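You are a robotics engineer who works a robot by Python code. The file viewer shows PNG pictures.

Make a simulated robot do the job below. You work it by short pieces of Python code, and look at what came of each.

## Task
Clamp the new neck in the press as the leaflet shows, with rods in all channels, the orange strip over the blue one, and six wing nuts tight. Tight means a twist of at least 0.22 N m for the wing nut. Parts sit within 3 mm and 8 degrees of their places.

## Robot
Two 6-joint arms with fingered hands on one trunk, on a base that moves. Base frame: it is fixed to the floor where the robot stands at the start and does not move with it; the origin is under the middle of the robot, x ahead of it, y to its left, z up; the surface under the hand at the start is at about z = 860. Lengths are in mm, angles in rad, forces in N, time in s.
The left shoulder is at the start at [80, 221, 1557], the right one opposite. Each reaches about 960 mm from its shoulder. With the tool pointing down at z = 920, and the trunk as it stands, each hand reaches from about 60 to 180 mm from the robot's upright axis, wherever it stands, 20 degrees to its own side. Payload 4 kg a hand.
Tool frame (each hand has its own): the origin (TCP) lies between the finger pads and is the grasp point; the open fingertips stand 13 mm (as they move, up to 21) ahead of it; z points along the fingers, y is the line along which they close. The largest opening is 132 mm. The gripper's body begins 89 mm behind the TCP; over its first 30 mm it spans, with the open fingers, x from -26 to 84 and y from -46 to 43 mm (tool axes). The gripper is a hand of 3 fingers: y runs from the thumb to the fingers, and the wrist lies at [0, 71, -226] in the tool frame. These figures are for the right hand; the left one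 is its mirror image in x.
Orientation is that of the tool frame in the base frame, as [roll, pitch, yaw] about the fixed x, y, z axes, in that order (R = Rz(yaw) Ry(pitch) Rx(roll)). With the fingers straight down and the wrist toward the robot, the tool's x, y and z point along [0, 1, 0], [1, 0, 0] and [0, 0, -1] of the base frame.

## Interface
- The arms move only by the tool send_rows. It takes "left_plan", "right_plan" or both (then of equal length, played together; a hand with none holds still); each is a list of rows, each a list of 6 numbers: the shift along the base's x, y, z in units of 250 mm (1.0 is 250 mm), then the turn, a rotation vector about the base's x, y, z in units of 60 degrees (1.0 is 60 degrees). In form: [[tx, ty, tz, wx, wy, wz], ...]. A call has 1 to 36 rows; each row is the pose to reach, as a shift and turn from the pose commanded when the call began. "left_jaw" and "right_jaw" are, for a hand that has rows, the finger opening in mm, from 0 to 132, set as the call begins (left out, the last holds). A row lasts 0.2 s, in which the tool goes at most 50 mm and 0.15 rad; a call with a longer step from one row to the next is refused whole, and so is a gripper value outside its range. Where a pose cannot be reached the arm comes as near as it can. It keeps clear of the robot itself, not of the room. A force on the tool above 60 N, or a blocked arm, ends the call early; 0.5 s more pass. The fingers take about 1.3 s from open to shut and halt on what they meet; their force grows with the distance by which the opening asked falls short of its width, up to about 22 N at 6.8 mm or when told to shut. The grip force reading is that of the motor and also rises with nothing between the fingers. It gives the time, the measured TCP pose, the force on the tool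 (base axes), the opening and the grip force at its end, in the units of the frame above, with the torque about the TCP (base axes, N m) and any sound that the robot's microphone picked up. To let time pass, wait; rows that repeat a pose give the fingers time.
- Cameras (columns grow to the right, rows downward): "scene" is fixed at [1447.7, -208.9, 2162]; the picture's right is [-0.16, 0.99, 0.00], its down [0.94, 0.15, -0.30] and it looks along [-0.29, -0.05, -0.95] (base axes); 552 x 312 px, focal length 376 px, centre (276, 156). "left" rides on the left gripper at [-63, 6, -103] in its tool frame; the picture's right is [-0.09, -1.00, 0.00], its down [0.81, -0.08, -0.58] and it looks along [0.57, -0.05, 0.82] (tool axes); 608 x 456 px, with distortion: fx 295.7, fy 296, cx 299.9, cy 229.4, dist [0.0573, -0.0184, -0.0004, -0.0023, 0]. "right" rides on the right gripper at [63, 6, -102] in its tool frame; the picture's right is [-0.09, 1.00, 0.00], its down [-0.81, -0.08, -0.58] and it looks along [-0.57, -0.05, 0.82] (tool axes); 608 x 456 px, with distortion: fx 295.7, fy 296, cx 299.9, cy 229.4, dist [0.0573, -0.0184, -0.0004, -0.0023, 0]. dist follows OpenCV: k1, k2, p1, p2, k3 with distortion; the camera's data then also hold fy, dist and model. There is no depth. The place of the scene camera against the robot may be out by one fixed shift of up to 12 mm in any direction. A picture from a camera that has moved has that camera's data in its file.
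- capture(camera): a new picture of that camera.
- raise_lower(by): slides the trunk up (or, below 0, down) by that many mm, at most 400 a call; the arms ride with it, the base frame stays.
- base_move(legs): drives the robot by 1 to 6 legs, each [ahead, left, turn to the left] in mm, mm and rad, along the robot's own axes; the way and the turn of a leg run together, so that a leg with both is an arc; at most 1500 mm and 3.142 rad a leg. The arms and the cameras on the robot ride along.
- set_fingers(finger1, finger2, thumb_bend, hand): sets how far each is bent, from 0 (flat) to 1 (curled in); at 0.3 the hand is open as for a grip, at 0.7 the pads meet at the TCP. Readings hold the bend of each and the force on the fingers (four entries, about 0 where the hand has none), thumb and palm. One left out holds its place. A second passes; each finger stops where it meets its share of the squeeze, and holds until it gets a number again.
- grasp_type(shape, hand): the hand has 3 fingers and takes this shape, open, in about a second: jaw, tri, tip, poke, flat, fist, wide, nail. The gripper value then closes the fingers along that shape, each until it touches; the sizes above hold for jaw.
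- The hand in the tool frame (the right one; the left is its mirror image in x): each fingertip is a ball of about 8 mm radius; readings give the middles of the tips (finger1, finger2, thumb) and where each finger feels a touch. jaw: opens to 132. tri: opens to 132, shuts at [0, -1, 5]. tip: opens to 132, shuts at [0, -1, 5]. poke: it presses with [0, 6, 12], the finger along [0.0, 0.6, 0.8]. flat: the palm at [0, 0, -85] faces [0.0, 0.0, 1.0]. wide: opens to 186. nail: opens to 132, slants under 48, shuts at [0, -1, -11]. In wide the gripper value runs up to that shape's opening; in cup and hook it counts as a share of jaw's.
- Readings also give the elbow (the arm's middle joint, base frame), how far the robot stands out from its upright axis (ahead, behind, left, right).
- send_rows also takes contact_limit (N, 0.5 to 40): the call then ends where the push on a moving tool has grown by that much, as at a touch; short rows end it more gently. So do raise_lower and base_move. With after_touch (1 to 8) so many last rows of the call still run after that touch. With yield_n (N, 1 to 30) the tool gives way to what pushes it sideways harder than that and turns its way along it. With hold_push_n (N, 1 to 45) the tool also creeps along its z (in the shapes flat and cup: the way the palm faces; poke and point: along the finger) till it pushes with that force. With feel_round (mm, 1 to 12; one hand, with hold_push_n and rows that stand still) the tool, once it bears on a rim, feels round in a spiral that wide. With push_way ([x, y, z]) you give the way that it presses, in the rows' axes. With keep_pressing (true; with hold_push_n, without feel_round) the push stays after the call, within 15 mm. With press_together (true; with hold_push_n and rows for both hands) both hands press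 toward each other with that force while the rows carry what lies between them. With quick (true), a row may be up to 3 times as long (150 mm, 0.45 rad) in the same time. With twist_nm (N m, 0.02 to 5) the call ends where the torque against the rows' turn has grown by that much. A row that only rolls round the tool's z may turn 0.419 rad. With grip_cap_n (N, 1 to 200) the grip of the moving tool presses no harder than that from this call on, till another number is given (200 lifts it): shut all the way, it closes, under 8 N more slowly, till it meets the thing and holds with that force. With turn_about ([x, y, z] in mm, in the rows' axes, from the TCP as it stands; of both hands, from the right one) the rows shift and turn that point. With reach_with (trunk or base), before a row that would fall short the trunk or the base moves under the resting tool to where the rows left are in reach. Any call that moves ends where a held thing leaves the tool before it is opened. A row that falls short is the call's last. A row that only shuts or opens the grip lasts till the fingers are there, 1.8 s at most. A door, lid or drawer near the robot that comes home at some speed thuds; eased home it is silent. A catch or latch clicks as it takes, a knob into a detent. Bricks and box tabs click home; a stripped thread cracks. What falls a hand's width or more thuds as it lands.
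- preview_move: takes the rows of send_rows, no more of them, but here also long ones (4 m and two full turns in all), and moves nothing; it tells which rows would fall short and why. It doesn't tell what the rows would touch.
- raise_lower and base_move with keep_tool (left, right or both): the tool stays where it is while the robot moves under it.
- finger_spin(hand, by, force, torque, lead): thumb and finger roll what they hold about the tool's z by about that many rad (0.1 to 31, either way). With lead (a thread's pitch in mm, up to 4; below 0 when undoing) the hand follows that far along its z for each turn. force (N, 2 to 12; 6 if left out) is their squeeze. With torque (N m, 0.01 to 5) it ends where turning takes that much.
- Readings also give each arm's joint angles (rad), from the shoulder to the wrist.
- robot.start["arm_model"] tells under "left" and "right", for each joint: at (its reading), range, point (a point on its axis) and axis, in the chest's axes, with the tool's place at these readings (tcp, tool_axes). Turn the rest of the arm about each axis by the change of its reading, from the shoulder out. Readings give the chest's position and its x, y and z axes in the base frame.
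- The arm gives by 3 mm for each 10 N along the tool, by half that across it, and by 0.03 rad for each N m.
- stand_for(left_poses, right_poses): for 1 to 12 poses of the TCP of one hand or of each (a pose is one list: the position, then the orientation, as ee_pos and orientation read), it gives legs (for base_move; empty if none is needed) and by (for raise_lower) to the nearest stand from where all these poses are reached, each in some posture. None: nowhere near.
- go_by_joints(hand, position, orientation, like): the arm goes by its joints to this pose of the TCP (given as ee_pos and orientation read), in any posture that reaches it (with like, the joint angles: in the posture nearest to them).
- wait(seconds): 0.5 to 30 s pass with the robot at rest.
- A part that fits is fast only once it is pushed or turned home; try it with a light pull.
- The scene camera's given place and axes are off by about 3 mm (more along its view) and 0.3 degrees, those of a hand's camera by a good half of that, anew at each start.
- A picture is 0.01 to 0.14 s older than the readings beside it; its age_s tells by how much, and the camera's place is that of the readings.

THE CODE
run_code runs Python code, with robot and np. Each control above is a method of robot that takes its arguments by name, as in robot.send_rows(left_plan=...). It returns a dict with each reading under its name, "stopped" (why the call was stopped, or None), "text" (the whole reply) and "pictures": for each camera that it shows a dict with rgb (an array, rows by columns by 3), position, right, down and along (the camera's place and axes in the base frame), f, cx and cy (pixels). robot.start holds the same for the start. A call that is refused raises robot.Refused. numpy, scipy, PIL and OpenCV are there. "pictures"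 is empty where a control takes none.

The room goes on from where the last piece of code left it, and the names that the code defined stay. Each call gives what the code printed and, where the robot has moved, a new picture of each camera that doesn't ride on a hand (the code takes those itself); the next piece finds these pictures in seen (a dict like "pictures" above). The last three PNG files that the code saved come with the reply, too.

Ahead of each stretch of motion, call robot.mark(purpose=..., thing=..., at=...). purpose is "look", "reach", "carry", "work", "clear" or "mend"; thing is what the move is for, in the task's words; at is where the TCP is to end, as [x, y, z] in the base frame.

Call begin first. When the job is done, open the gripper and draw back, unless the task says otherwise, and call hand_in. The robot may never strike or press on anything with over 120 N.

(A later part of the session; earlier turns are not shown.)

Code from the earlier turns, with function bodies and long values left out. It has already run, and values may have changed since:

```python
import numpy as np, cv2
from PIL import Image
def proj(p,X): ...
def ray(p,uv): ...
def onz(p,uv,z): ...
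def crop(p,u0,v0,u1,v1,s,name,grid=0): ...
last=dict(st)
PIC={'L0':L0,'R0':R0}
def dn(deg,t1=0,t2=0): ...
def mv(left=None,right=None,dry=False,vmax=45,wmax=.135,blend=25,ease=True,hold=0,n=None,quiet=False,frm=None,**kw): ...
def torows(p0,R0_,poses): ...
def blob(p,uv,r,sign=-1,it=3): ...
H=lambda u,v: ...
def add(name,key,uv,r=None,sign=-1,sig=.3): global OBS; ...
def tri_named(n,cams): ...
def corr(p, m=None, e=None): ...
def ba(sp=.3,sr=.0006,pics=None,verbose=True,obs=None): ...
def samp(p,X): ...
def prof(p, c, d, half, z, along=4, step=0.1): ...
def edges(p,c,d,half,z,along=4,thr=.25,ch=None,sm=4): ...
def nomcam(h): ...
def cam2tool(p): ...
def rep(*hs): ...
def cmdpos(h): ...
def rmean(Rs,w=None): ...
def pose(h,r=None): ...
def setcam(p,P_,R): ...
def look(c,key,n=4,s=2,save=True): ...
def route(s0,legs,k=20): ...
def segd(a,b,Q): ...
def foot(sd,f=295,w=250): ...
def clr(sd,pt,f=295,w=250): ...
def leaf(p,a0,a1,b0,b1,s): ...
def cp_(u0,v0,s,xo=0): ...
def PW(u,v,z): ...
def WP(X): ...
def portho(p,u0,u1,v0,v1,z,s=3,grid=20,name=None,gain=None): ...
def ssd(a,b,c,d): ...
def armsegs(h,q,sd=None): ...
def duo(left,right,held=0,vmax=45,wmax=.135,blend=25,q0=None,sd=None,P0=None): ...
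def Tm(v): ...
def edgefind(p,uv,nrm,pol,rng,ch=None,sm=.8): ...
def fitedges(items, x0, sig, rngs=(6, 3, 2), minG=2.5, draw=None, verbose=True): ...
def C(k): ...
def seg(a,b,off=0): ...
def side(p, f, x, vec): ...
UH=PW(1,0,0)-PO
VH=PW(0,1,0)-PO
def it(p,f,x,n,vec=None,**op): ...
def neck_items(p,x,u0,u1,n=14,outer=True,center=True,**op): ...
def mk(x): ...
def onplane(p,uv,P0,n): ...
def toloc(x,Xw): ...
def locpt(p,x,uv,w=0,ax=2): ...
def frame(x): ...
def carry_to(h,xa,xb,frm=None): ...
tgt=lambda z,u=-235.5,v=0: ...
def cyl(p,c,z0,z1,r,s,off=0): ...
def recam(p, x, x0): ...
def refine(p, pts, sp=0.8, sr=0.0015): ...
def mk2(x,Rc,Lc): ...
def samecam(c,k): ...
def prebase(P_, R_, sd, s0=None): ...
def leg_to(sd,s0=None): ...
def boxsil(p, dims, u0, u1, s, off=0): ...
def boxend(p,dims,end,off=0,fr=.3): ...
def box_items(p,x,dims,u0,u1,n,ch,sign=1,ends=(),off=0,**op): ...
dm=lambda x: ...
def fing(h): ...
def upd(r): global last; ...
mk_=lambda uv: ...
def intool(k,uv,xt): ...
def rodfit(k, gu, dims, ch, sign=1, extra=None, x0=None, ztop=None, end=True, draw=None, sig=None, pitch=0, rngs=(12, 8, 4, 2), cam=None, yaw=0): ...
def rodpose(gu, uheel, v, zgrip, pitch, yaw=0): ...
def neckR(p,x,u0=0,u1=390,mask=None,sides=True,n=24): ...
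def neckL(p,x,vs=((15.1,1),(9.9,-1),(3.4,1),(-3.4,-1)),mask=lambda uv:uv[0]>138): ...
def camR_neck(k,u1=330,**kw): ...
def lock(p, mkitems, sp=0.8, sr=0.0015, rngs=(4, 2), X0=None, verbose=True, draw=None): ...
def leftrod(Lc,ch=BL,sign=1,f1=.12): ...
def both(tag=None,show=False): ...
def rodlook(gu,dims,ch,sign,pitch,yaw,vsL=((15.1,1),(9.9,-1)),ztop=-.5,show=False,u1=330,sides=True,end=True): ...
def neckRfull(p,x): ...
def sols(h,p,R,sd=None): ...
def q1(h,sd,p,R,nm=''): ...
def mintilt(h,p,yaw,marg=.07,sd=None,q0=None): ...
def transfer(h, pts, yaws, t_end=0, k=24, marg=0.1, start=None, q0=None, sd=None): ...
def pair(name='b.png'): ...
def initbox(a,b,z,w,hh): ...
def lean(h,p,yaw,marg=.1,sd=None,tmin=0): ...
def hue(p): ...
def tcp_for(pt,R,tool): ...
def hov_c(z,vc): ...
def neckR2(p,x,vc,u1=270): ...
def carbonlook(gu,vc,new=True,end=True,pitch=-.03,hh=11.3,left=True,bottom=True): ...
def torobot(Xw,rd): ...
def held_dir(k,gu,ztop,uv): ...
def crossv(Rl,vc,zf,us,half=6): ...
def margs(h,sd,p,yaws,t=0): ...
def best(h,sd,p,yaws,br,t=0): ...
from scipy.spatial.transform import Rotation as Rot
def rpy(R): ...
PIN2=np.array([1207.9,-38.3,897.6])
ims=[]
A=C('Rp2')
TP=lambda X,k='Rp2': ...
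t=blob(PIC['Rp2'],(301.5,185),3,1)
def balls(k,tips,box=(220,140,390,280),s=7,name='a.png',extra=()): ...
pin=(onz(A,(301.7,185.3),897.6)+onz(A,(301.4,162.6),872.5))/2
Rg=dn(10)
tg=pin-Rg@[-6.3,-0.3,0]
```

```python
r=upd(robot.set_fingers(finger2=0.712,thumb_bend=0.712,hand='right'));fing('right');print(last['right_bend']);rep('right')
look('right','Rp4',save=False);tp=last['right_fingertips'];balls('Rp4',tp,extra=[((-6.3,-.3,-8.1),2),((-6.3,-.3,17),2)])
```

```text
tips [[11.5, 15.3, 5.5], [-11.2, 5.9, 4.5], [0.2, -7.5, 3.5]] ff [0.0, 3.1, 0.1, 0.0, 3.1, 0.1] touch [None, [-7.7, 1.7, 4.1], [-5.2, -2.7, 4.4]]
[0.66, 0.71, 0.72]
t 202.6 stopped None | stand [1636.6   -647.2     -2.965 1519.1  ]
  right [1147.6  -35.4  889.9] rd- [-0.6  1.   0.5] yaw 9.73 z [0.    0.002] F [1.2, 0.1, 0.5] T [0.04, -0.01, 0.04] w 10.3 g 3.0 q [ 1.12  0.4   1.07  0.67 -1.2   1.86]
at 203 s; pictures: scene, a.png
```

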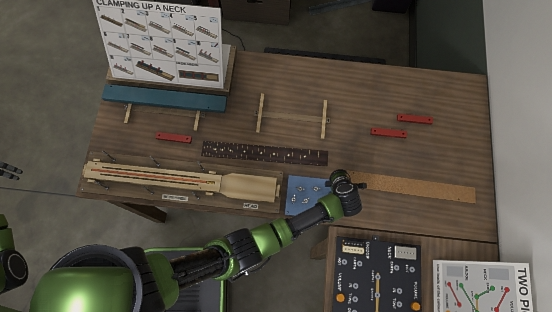

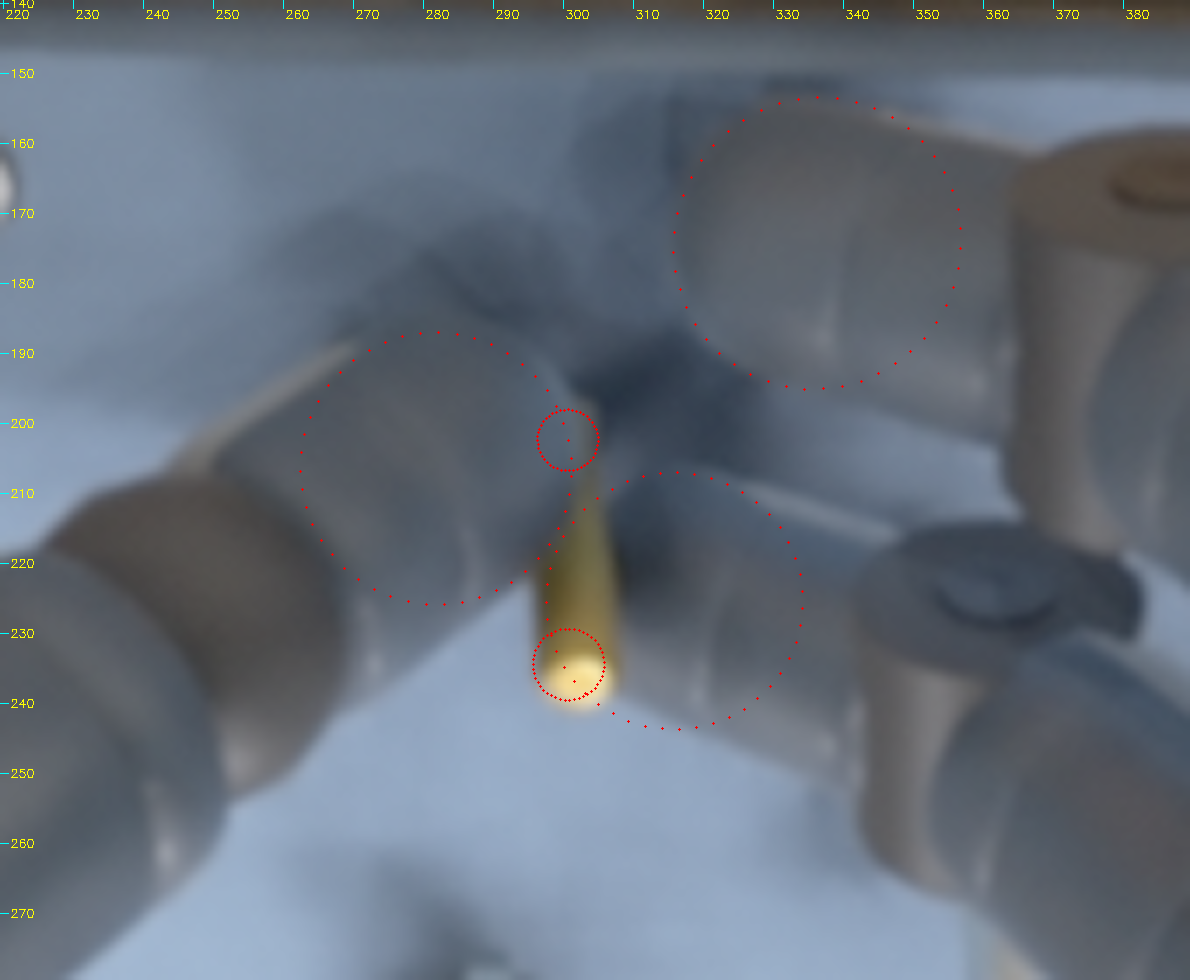

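```python
p,R=pose('right')
robot.mark(purpose='carry',thing='pin',at=list(PW(169.5,22.5,927)))
mv(right=[(p+[0,0,18],R)],n=4)
fing('right');look('right','Rp5',save=False);tp=last['right_fingertips'];balls('Rp5',tp,extra=[((-6.3,-.3,-8.1),2),((-6.3,-.3,27),2),((-6.3,-.3,35),2)])
```

```text
plan right n 4 minmarg 0.74 maxdq 0.02 elbowz 1186 err 0.0 q end [ 1.12  0.39  1.14  0.65 -1.25  1.9 ] elbow [1416. -300. 1186.]
  >> ["right joints allow a turn about the tool's z of: [0.873, -1.396]"]
t 203.9 stopped None | stand [1636.7   -647.3     -2.965 1519.1  ]
  right [1148.2  -35.2  907.4] rd- [0.4 0.7 0.6] yaw 9.75 z [-0.     0.003] F [0.0, -1.0, 0.3] T [0.01, 0.01, 0.02] w 10.2 g 3.4 q [ 1.12  0.39  1.14  0.65 -1.25  1.9 ]
  tips [[11.5, 15.3, 5.5], [-12.2, 7.0, 4.0], [0.2, -7.5, 3.5]] ff [0.1, 3.2, 0.1, 0.0, 3.3, 0.1] touch [None, [-8.2, 2.3, 4.2], [-4.9, -1.6, 3.6]]
at 204 s; pictures: scene, a.png
```

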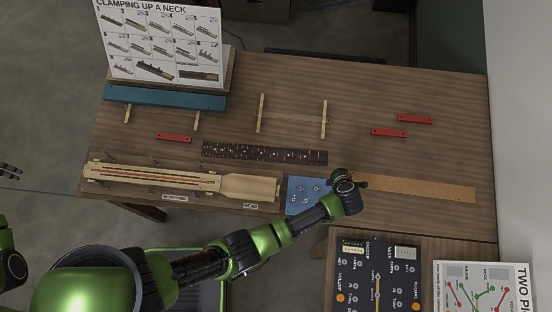

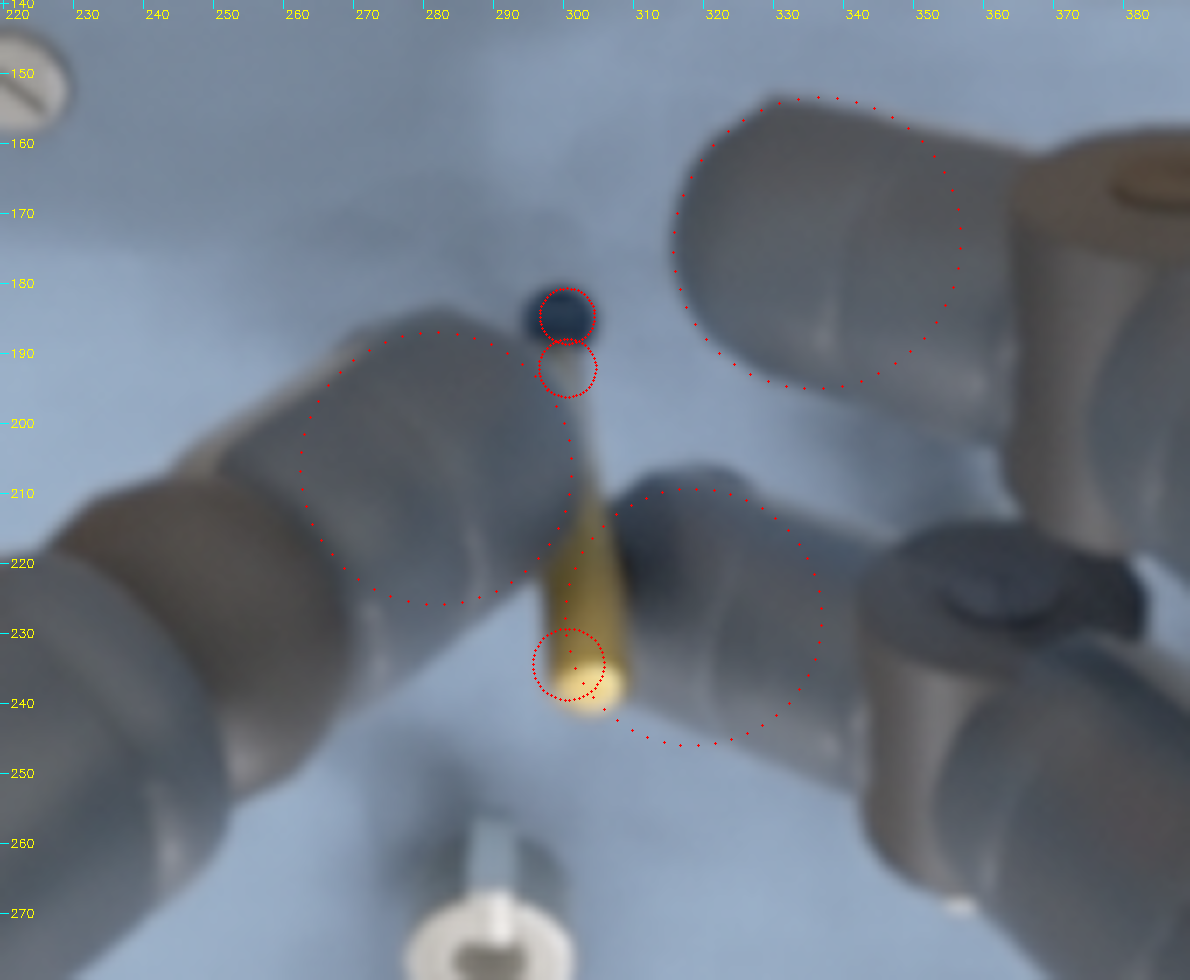

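```python
def yel(k,box=(280,170,330,250),s=11):
    f=PIC[k]['rgbf'];y=(f[...,0]+f[...,1])/2-f[...,2]
    a=np.clip((y-np.percentile(y[box[1]:box[3],box[0]:box[2]],2))*4.5,0,255).astype(np.uint8)
    return np.hstack([crop({'rgb':np.dstack([a]*3).copy()},*box,s,None,5),crop({'rgb':(255*(np.clip(f,0,255)/200)**.7).clip(0,255).astype(np.uint8)},*box,s,None,5)])
look('right','Rp6',n=12,save=False)
Image.fromarray(yel('Rp6')).save('a.png');print(robot.capture(camera='right')['text'][:200])
```

```text
taken
at 204 s; pictures: a.png
```

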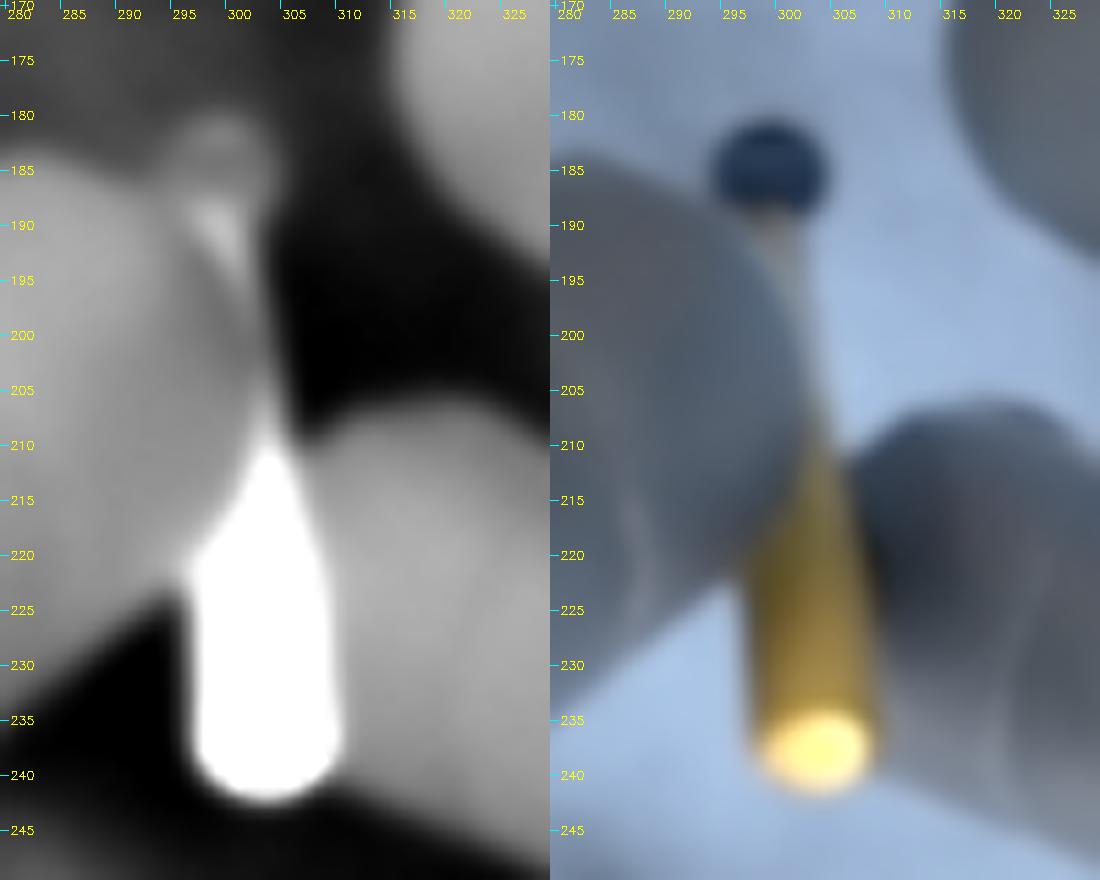

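```python
def toolz(k,uv,zt):
    p=C(k);e,R=PIC[k]['ee'];return R.T@(onplane(p,uv,e+R[:,2]*zt,R[:,2])-e)
print('top before',toolz('Rp3',(300.2,234.7),-7.4).round(2),'base',toolz('Rp3',(300.2,201.5),17.7).round(2))
top=toolz('Rp6',(303.7,238),-7.7);print('top',top.round(2))
for z in(22,24,26,27,28,30):
    b=toolz('Rp6',(298.7,191.3),z);print(z,b.round(2),'slope',((b-top)/(b[2]-top[2])).round(3),'at grip',(top+(b-top)*(12/(z+7.7))).round(2),'L',np.linalg.norm(b-top).round(1))
print('hole',toolz('Rp6',(299.4,185.2),907.4-872.5).round(2))
```

```text
top before [-6.91 -0.57 -7.4 ] base [-6.2  -0.49 17.7 ]
top [-8.45  0.69 -7.7 ]
22 [-3.12 -0.91 22.  ] slope [ 0.179 -0.054  1.   ] at grip [-6.3   0.04  4.3 ] L 30.2
24 [-4.18 -1.02 24.  ] slope [ 0.135 -0.054  1.   ] at grip [-6.83  0.04  4.3 ] L 32.0
26 [-5.23 -1.13 26.  ] slope [ 0.095 -0.054  1.   ] at grip [-7.3   0.04  4.3 ] L 33.9
27 [-5.75 -1.18 27.  ] slope [ 0.078 -0.054  1.   ] at grip [-7.51  0.04  4.3 ] L 34.9
28 [-6.28 -1.24 28.  ] slope [ 0.061 -0.054  1.   ] at grip [-7.72  0.04  4.3 ] L 35.8
30 [-7.33 -1.34 30.  ] slope [ 0.03  -0.054  1.   ] at grip [-8.09  0.04  4.3 ] L 37.8
hole [-6.46 -0.92 34.9 ]
at 204 s; pictures: none, as the robot has not moved
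```

```python
def upright(yaw,ax):
    ax=np.array(ax,float);ax/=np.linalg.norm(ax);w=np.cross(ax,[0,0,1]);s=np.linalg.norm(w)
    return dn(yaw)@Rot.from_rotvec(w/s*np.arcsin(s)).as_matrix()
pb=np.array([-4.7,-1.1,25]);pax=(.10,-.054,1)
Rh=upright(80,pax);print(Rh@np.array(pax))
HOLE_H=PW(169.5,22.5,910);HOLE_L=PW(-205.1,-22.5,910)
tg=HOLE_H+[0,0,14]-Rh@pb
p,R=pose('right')
mv(right=[(p+[0,0,45],R),(tg+70*UH+[0,0,50],upright(70,pax)),(tg+[0,0,40],Rh),(tg,Rh)],blend=30)
fing('right');look('right','Rp7',n=8);Image.fromarray(yel('Rp7')).save('a.png')
```

```text
[ 0.          0.         -1.00643728]
  plan right n 13 minmarg 0.14 maxdq 0.17 elbowz 1142 err 0.0 q end [ 0.23 -0.15  1.93  0.66 -1.74  1.86] elbow [1537. -445. 1142.]
  >> ["right joints allow a turn about the tool's z of: [1.047, -0.349]"]
t 208.0 stopped None | stand [1636.8   -647.6     -2.965 1518.8  ]
  right [1206.8 -486.4  948. ] rd- [ 0.3  0.7 -0.4] yaw 80.18 z [0.11  0.038] F [0.2, -0.6, -1.0] T [0.0, 0.0, 0.02] w 10.2 g 2.9 q [ 0.23 -0.14  1.92  0.66 -1.74  1.86]
  tips [[11.5, 15.3, 5.5], [-12.2, 7.0, 4.0], [-0.1, -7.5, 2.6]] ff [0.0, 3.0, 0.0, 0.0, 3.0, 0.1] touch [None, [-8.2, 1.9, 3.8], [-4.8, -2.0, 3.7]]
at 208 s; pictures: scene, Rp7.png, a.png
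```

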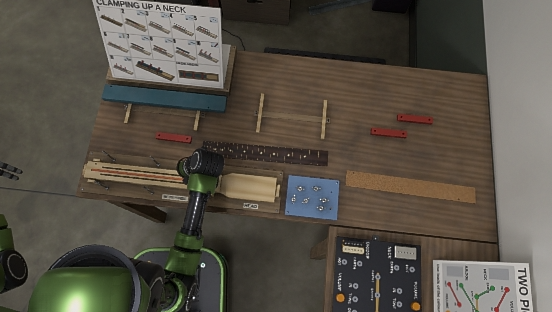

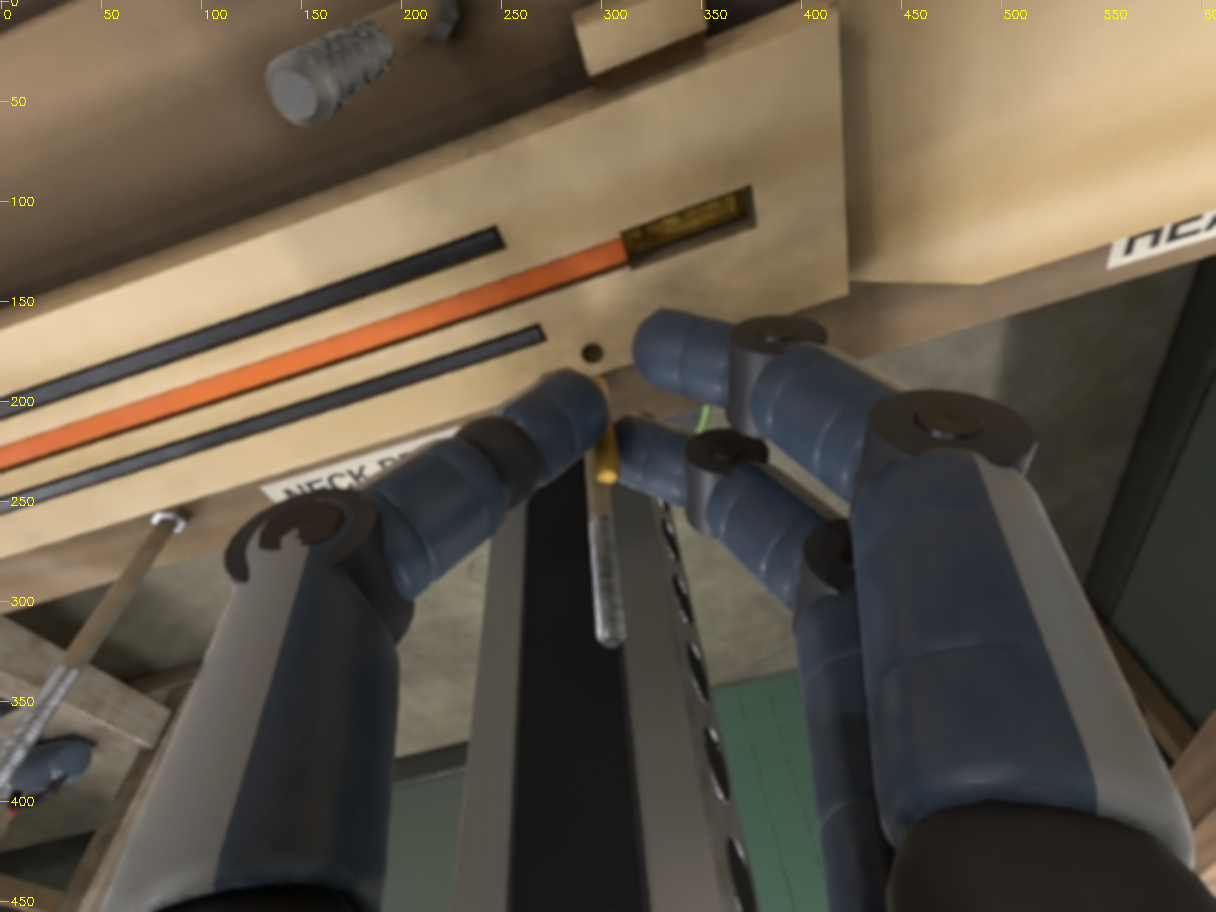

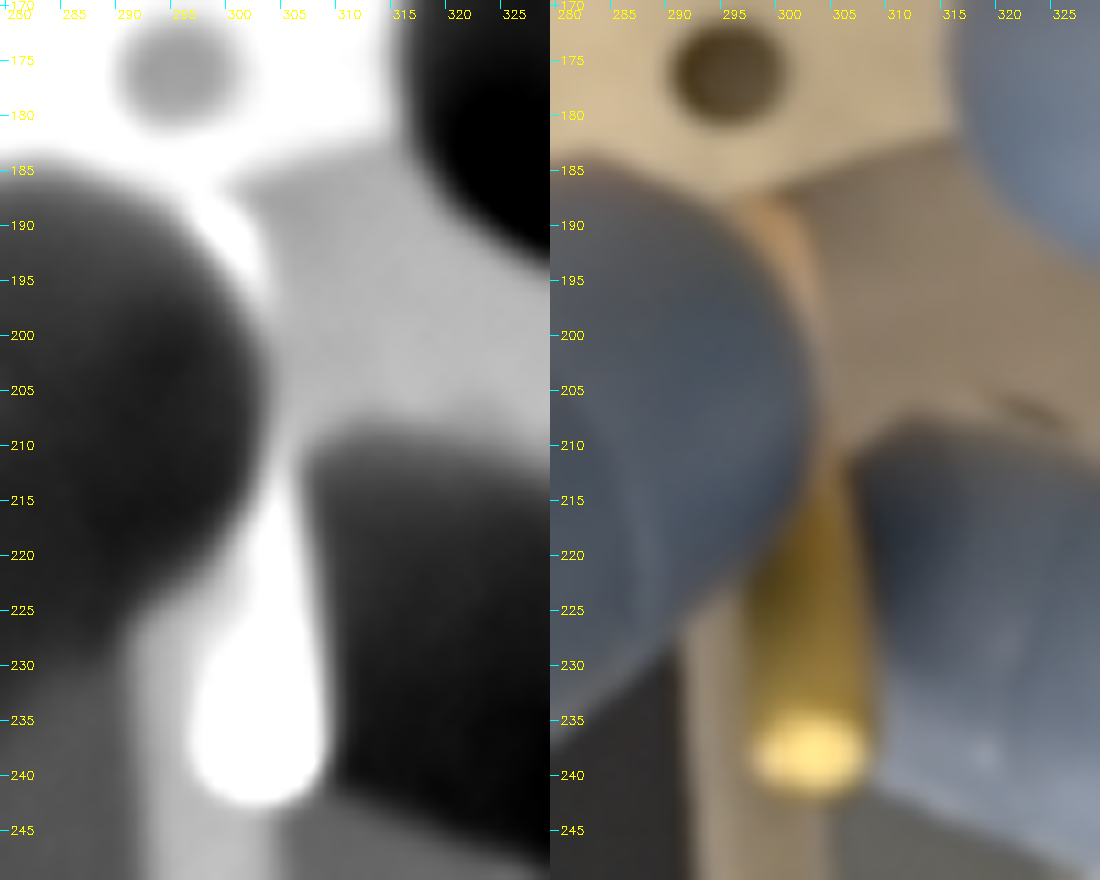

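```python
A=C('Rp7');hc=blob(PIC['Rp7'],(295.6,176.2),5);Hh=onz(A,hc,910);print(hc,WP(Hh))
PBpx=(298.7,191.0)
def pinaim(k,Hh,s,px,zb=25):
    e,R=PIC[k]['ee'];A=C(k);d=ray(A,px)[0];b=e+R@toolz(k,px,zb)
    return Hh-s*d-b,d
dl,d=pinaim('Rp7',Hh,5,PBpx);print(dl,d)
p,R=pose('right')
mv(right=[(p+dl,R)],n=3)
look('right','Rp8',n=8,save=False);Image.fromarray(yel('Rp8')).save('a.png');fing('right')
print(proj(C('Rp8'),Hh))
```

```text
[295.68211565 176.14558274] [170.18408651  21.35601479 910.        ]
[-3.07395324 -0.16429107 -9.39521593] [ 0.54328633 -0.09424389 -0.83424101]
  plan right n 3 minmarg 0.27 maxdq 0.01 elbowz 1142 err 0.0 q end [ 0.23 -0.14  1.89  0.66 -1.72  1.84] elbow [1534. -445. 1142.]
  >> ["right joints allow a turn about the tool's z of: [1.047, -0.349]"]
t 209.0 stopped None | stand [1636.7   -647.6     -2.965 1518.8  ]
  right [1203.3 -486.9  939.5] rd- [ 0.7 -0.3  0.2] yaw 80.20 z [0.109 0.038] F [-0.6, 0.2, -0.8] T [0.01, -0.01, -0.02] w 10.2 g 3.4 q [ 0.23 -0.13  1.89  0.66 -1.73  1.84]
  tips [[11.5, 15.3, 5.5], [-12.2, 7.0, 4.0], [-0.1, -7.5, 2.6]] ff [0.1, 3.1, 0.0, 0.1, 3.1, 0.1] touch [None, [-8.1, 2.3, 4.0], [-5.7, -2.5, 3.8]]
[299.34223004 190.55509761]
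at 209 s; pictures: scene, a.png
```

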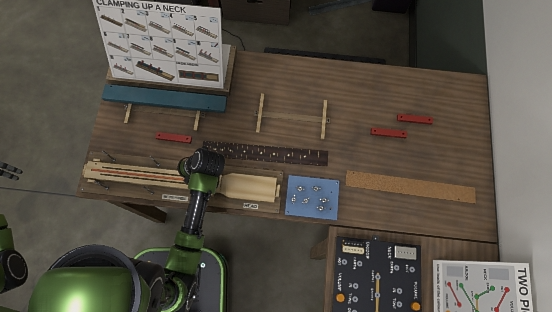

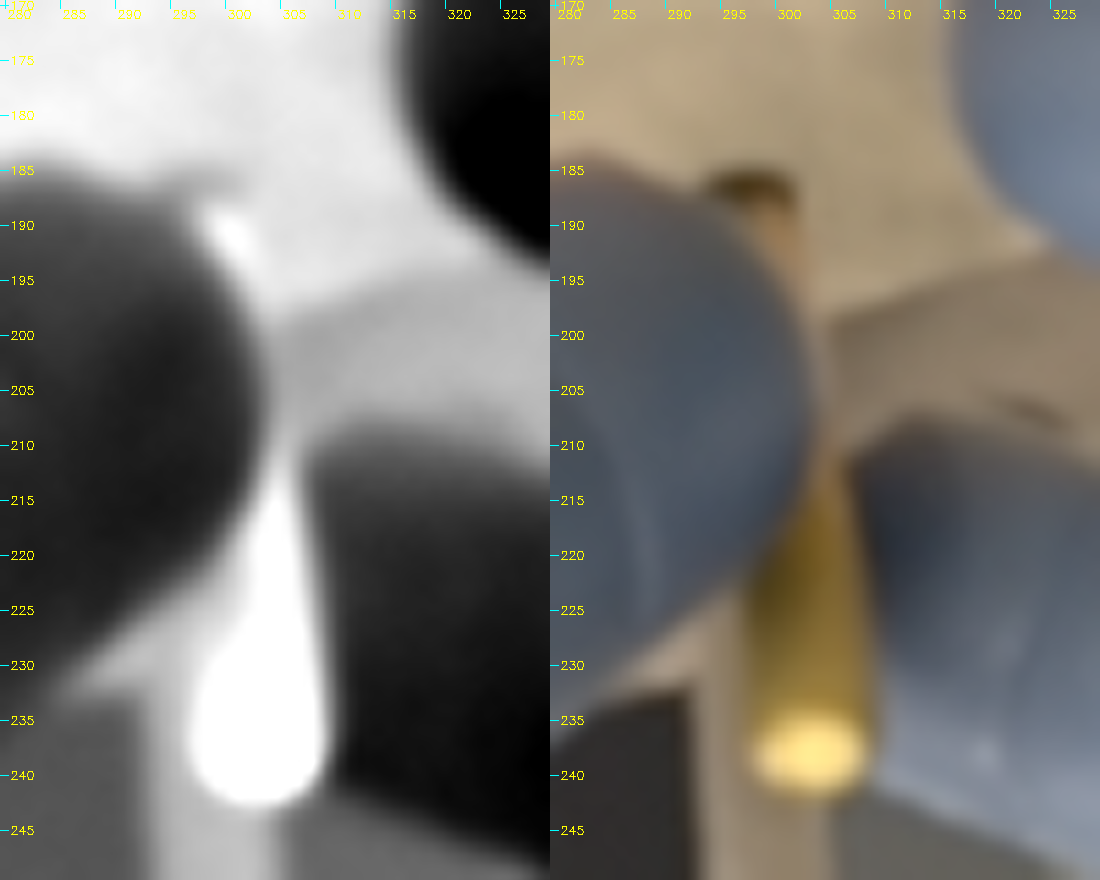

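```python
A=C('Rp8');Hh=onz(A,(297.3,189.9),910)
dl,d=pinaim('Rp8',Hh,0,(298.5,191.0));print(dl,d)
p,R=pose('right');lat=dl-d*(dl@d)
mv(right=[(p+lat+d*1.0,R),(p+dl+d*1.5,R),(p+dl+d*1.5+[0,0,-1],R)],n=4,blend=.4,contact_limit=2.5)
look('right','Rp9',n=8,save=False);Image.fromarray(yel('Rp9')).save('a.png');fing('right')
print(proj(C('Rp9'),Hh))
```

```text
[ 2.51019127 -0.97962627 -5.10112644] [ 0.54286852 -0.0944179  -0.83449328]
  plan right n 4 minmarg 0.29 maxdq 0.01 elbowz 1142 err 0.0 q end [ 0.23 -0.15  1.88  0.65 -1.71  1.83] elbow [1537. -445. 1142.]
  >> ["right joints allow a turn about the tool's z of: [1.047, -0.349]"]
t 210.2 stopped None | stand [1636.8   -647.6     -2.965 1518.8  ]
  right [1206.3 -488.2  932.4] rd- [ 0.4 -0.5  0.3] yaw 80.16 z [0.11  0.038] F [-0.3, -0.3, 0.3] T [-0.01, -0.02, -0.03] w 10.2 g 3.5 q [ 0.23 -0.14  1.88  0.65 -1.71  1.83]
  tips [[11.5, 15.3, 5.5], [-12.2, 7.0, 4.0], [-0.1, -7.5, 2.6]] ff [0.0, 3.3, 0.0, 0.0, 3.2, 0.1] touch [None, [-8.1, 1.7, 4.1], [-4.6, -2.0, 3.2]]
[299.23410747 192.31815723]
at 210 s; pictures: scene, a.png
```

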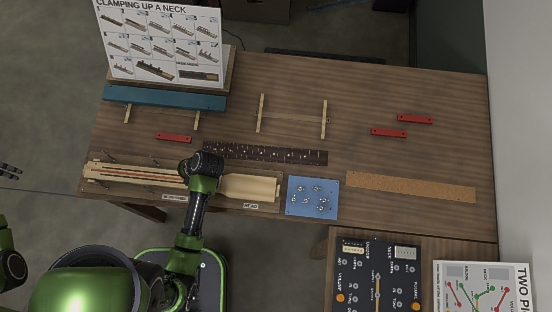

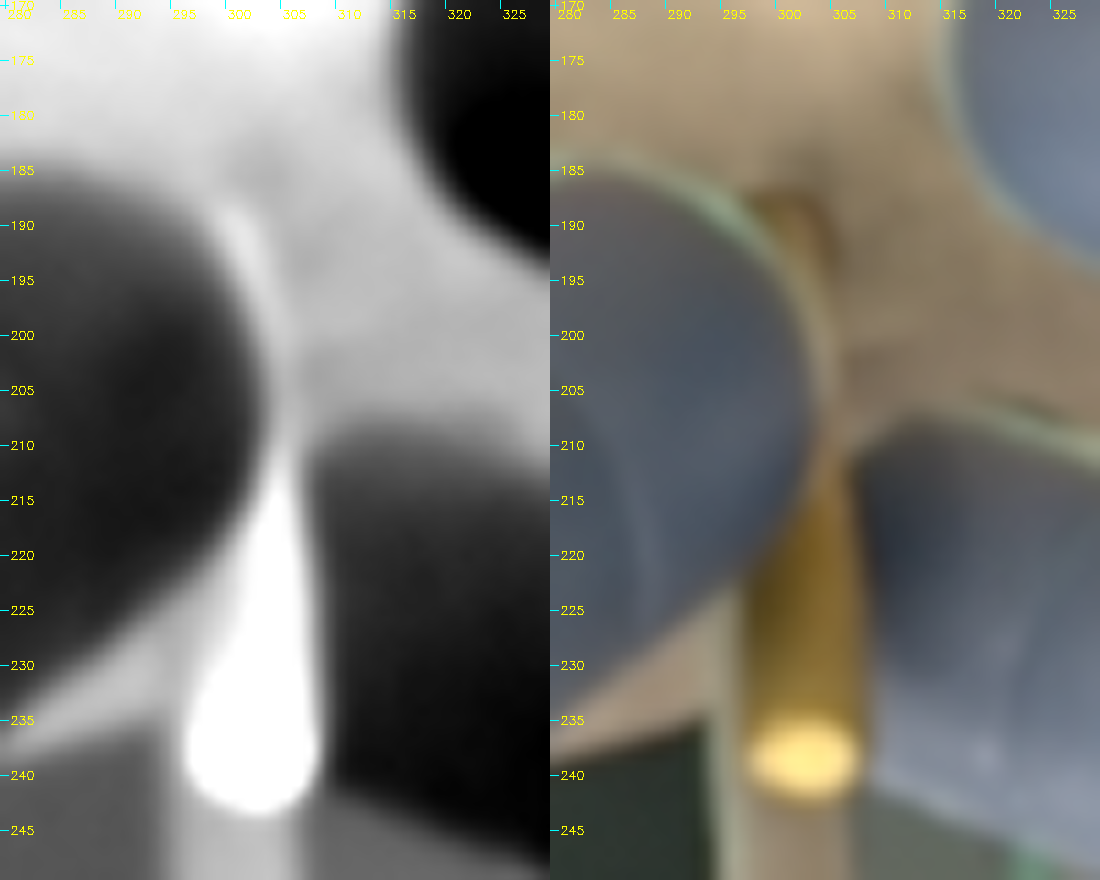

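```python
p,R=pose('right')
mv(right=[(p+R[:,1]*0.3+[0,0,-5],R)],n=3,contact_limit=2.5)
look('right','Rp10',n=8,save=False);Image.fromarray(yel('Rp10')).save('a.png');fing('right')
print(proj(C('Rp10'),Hh))
```

```text
plan right n 3 minmarg 0.30 maxdq 0.01 elbowz 1142 err 0.0 q end [ 0.23 -0.15  1.87  0.65 -1.69  1.82] elbow [1537. -445. 1142.]
  >> ["right joints allow a turn about the tool's z of: [1.047, -0.524]"]
t 211.2 stopped None | stand [1636.8   -647.6     -2.965 1518.8  ]
  right [1206.2 -488.1  927.4] rd- [ 0.2 -0.3  0.9] yaw 80.20 z [0.11  0.038] F [0.2, 0.3, 0.8] T [0.03, -0.03, -0.01] w 10.2 g 3.4 q [ 0.23 -0.14  1.87  0.65 -1.7   1.82]
  tips [[11.5, 15.3, 5.5], [-12.2, 7.0, 4.0], [-0.1, -7.5, 2.6]] ff [0.0, 3.2, 0.0, 0.0, 3.2, 0.1] touch [None, [-7.9, 1.5, 3.8], [-5.4, -2.0, 4.2]]
[299.63934675 198.43546211]
at 211 s; pictures: scene, a.png
```

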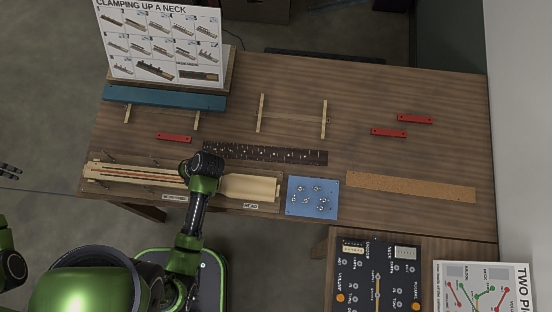

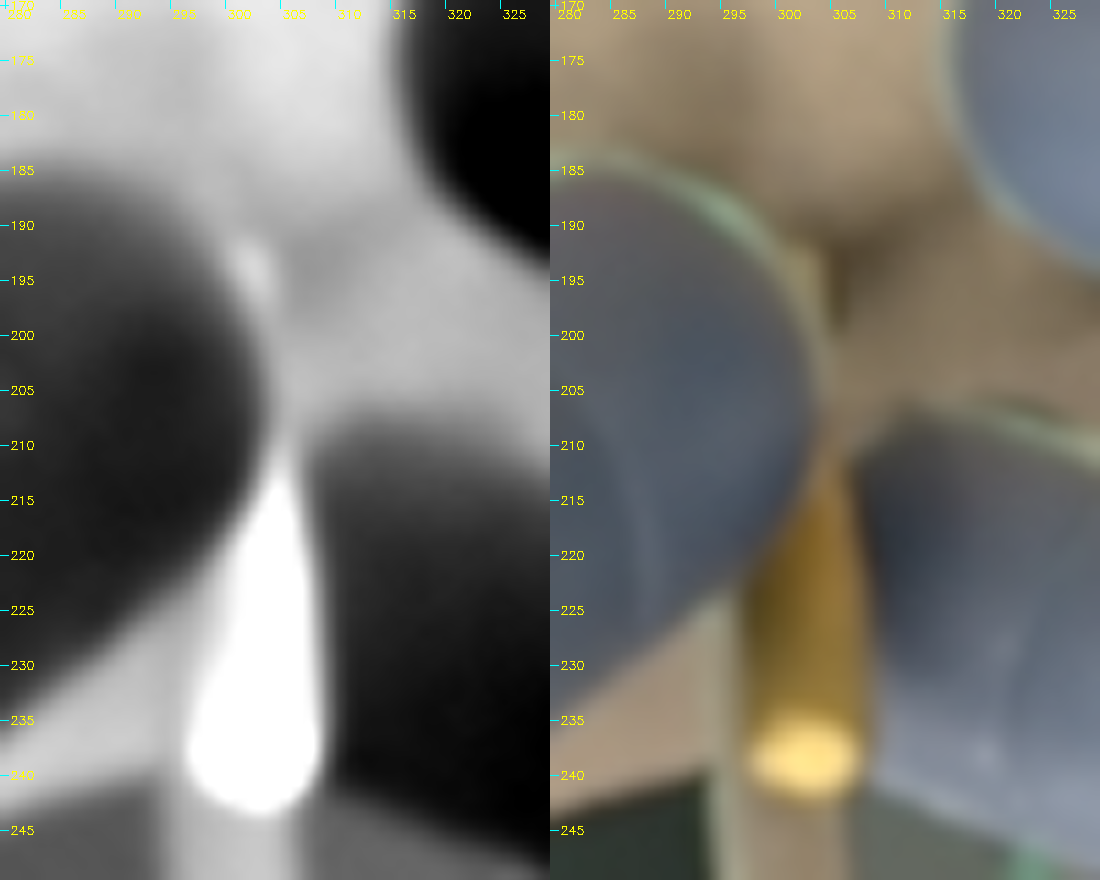

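```python
p,R=pose('right')
robot.mark(purpose='clear',thing='pin',at=list(p+[0,0,45]))
mv(right=[(p,R)],n=1,right_jaw=15,quiet=True)
look('right','Rp11',n=8,save=False);Image.fromarray(yel('Rp11')).save('a.png');fing('right');rep('right')
```

```text
>> ["right joints allow a turn about the tool's z of: [1.047, -0.524]"]
  tips [[12.6, 16.6, 4.7], [-11.4, 15.0, 4.8], [0.8, -15.5, 4.0]] ff [0.0, 0.0, 0.1, 0.1, 0.1, 0.1] touch None
t 212.6 stopped None | stand [1636.8   -647.7     -2.965 1518.8  ]
  right [1207.1 -487.8  927.4] rd- [0.5 0.4 0.4] yaw 80.20 z [0.11  0.038] F [0.5, 1.2, -0.7] T [0.02, 0.02, 0.03] w 15.8 g 0.1 q [ 0.23 -0.14  1.86  0.65 -1.7   1.82]
at 213 s; pictures: scene, a.png
```

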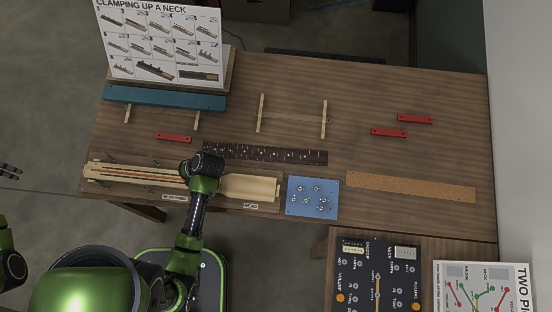

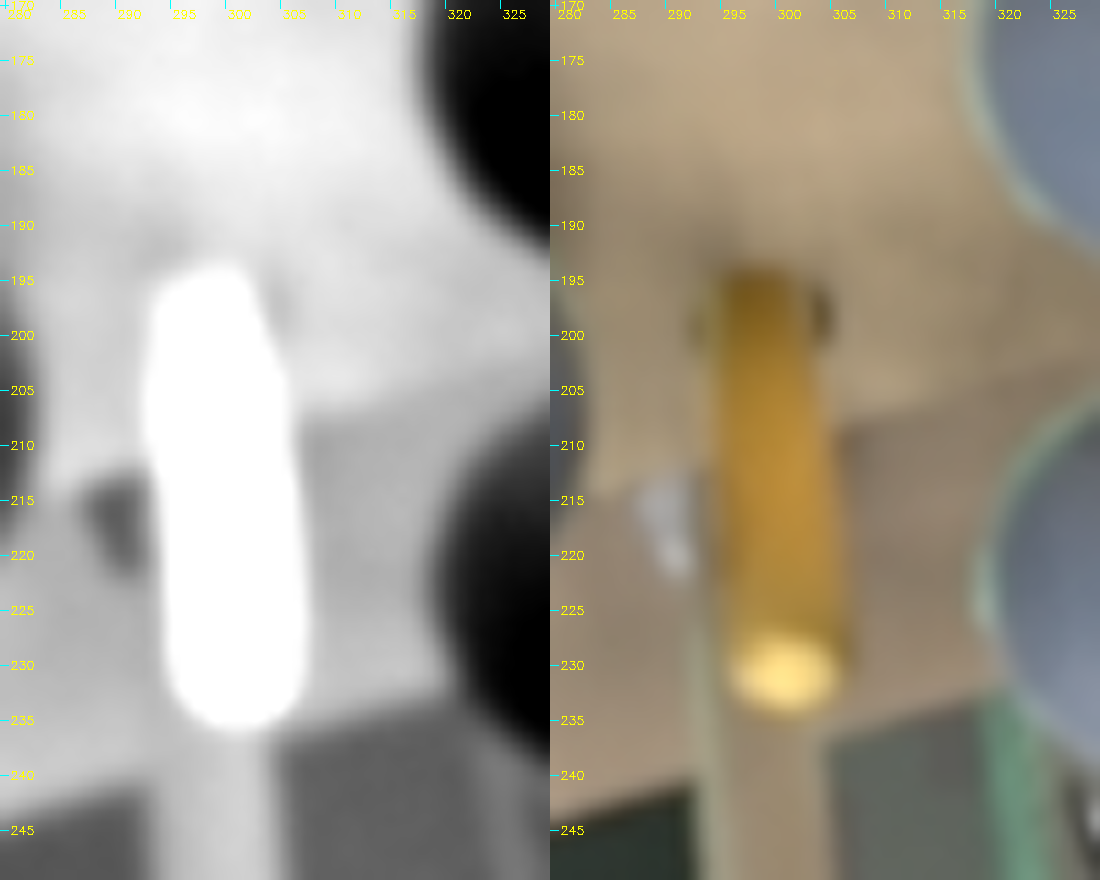

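```python
A=C('Rp11');h0=onz(A,(298.8,198.6),910);print(WP(h0))
print(WP(onplane(A,(300.7,231),h0,VH)))
p,R=pose('right');Rg=dn(10)
tg=PIN2+[0.4,0,0]-Rg@[-6.3,-0.3,0];tg[2]=912
robot.mark(purpose='reach',thing='second pin',at=[tg[0],tg[1],889.5])
mv(right=[(p+[0,0,50],R),(p+70*UH+[0,0,55],dn(70)),(tg+[0,-30,35],Rg),(tg,Rg)],blend=25)
look('right','Rp12',n=6,save=False);balls('Rp12',last['right_fingertips'],extra=[((-6.3,-.3,14.4),2),((-6.3,-.3,39.5),2)])
```

```text
[169.19609042  21.43723833 910.        ]
[168.51455892  21.43723833 932.55399978]
  plan right n 13 minmarg 0.22 maxdq 0.15 elbowz 1142 err 0.0 q end [ 1.23  0.3   1.29  0.67 -1.36  1.85] elbow [1447. -317. 1171.]
  >> ["right joints allow a turn about the tool's z of: [0.873, -1.571]"]
t 215.9 stopped None | stand [1638.5   -646.1     -2.965 1519.4  ]
  right [1207.5  -32.   912.3] rd- [-0.1  0.2  0.3] yaw 10.20 z [-0.002  0.001] F [-0.7, 0.4, 0.2] T [0.03, 0.03, 0.01] w 15.7 g 0.0 q [ 1.23  0.3   1.28  0.67 -1.36  1.84]
at 216 s; pictures: scene, a.png
```

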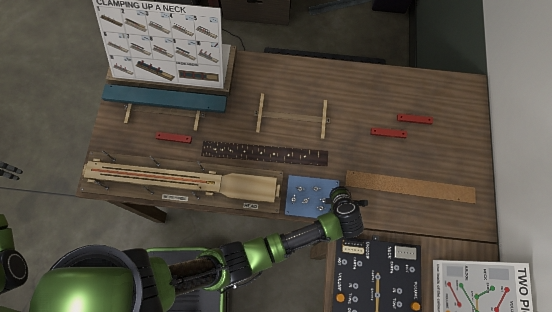

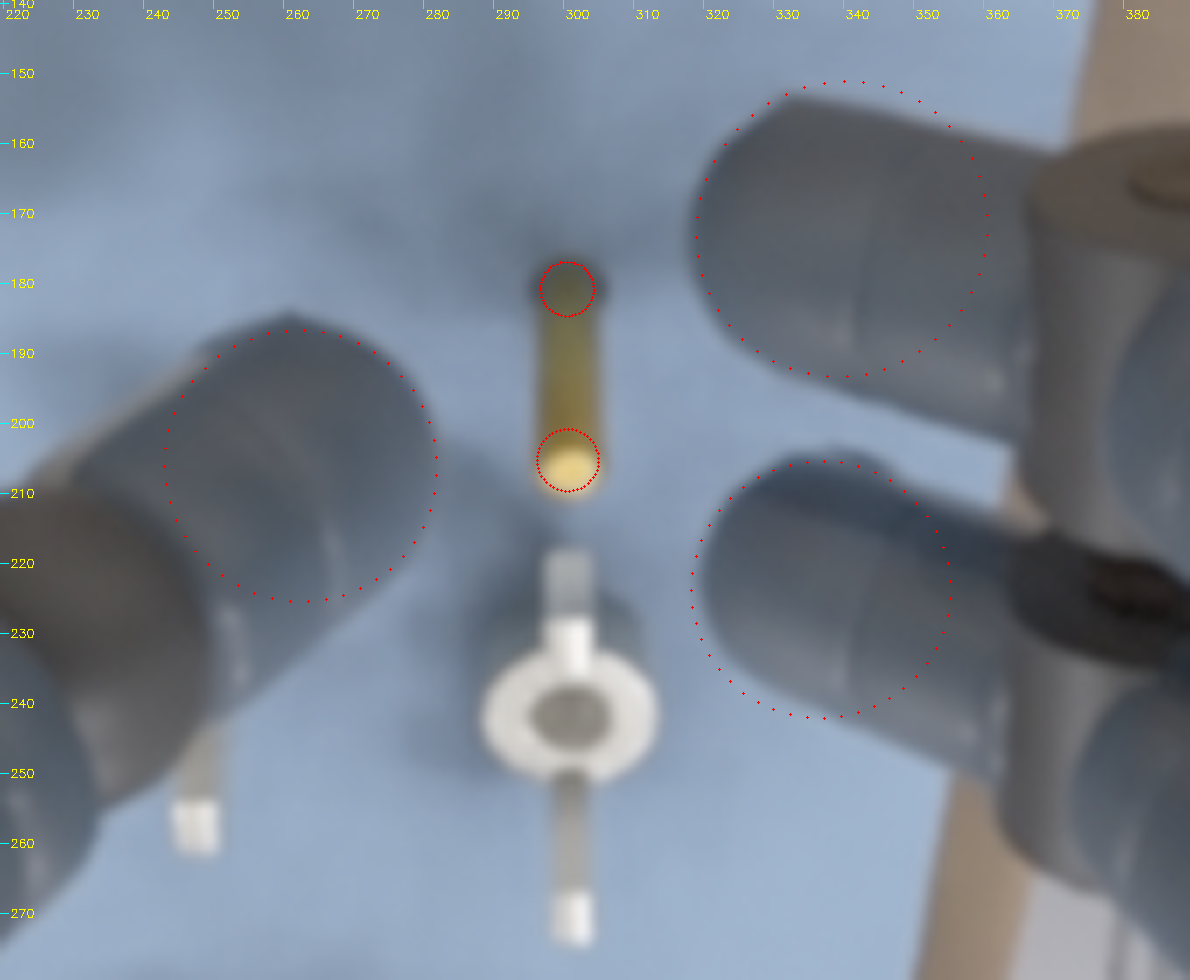

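```python
p,R=pose('right');A=C('Rp12')
pin=(onz(A,(301,206.6),897.6)+onz(A,(300.8,181),872.5))/2;print(pin)
tg=pin-R@[-6.4,-0.3,0];tg[2]=889.7
mv(right=[(tg,R)],n=4,contact_limit=4)
look('right','Rp13',save=False);print('top',toolz('Rp13',blob(PIC['Rp13'],(300.5,235),4,1),pose('right')[0][2]-897.6).round(2))
balls('Rp13',last['right_fingertips'],extra=[((-6.3,-.3,-8.1),2),((-6.3,-.3,17),2)])
```

```text
[1208.51071705  -38.77714408  885.05      ]
  plan right n 4 minmarg 0.64 maxdq 0.02 elbowz 1172 err 0.0 q end [ 1.22  0.3   1.21  0.68 -1.31  1.8 ] elbow [1447. -314. 1173.]
  >> ["right joints allow a turn about the tool's z of: [0.873, -5.061]"]
t 217.9 stopped None | stand [1638.4   -645.9     -2.965 1519.4  ]
  right [1208.1  -32.   889. ] rd- [-0.6 -0.2  0.3] yaw 10.19 z [-0.001  0.001] F [0.1, -0.1, -0.1] T [0.01, -0.01, 0.0] w 15.7 g 0.1 q [ 1.23  0.31  1.2   0.68 -1.31  1.8 ]
top [-7.33 -0.45 -8.62]
at 218 s; pictures: scene, a.png
```

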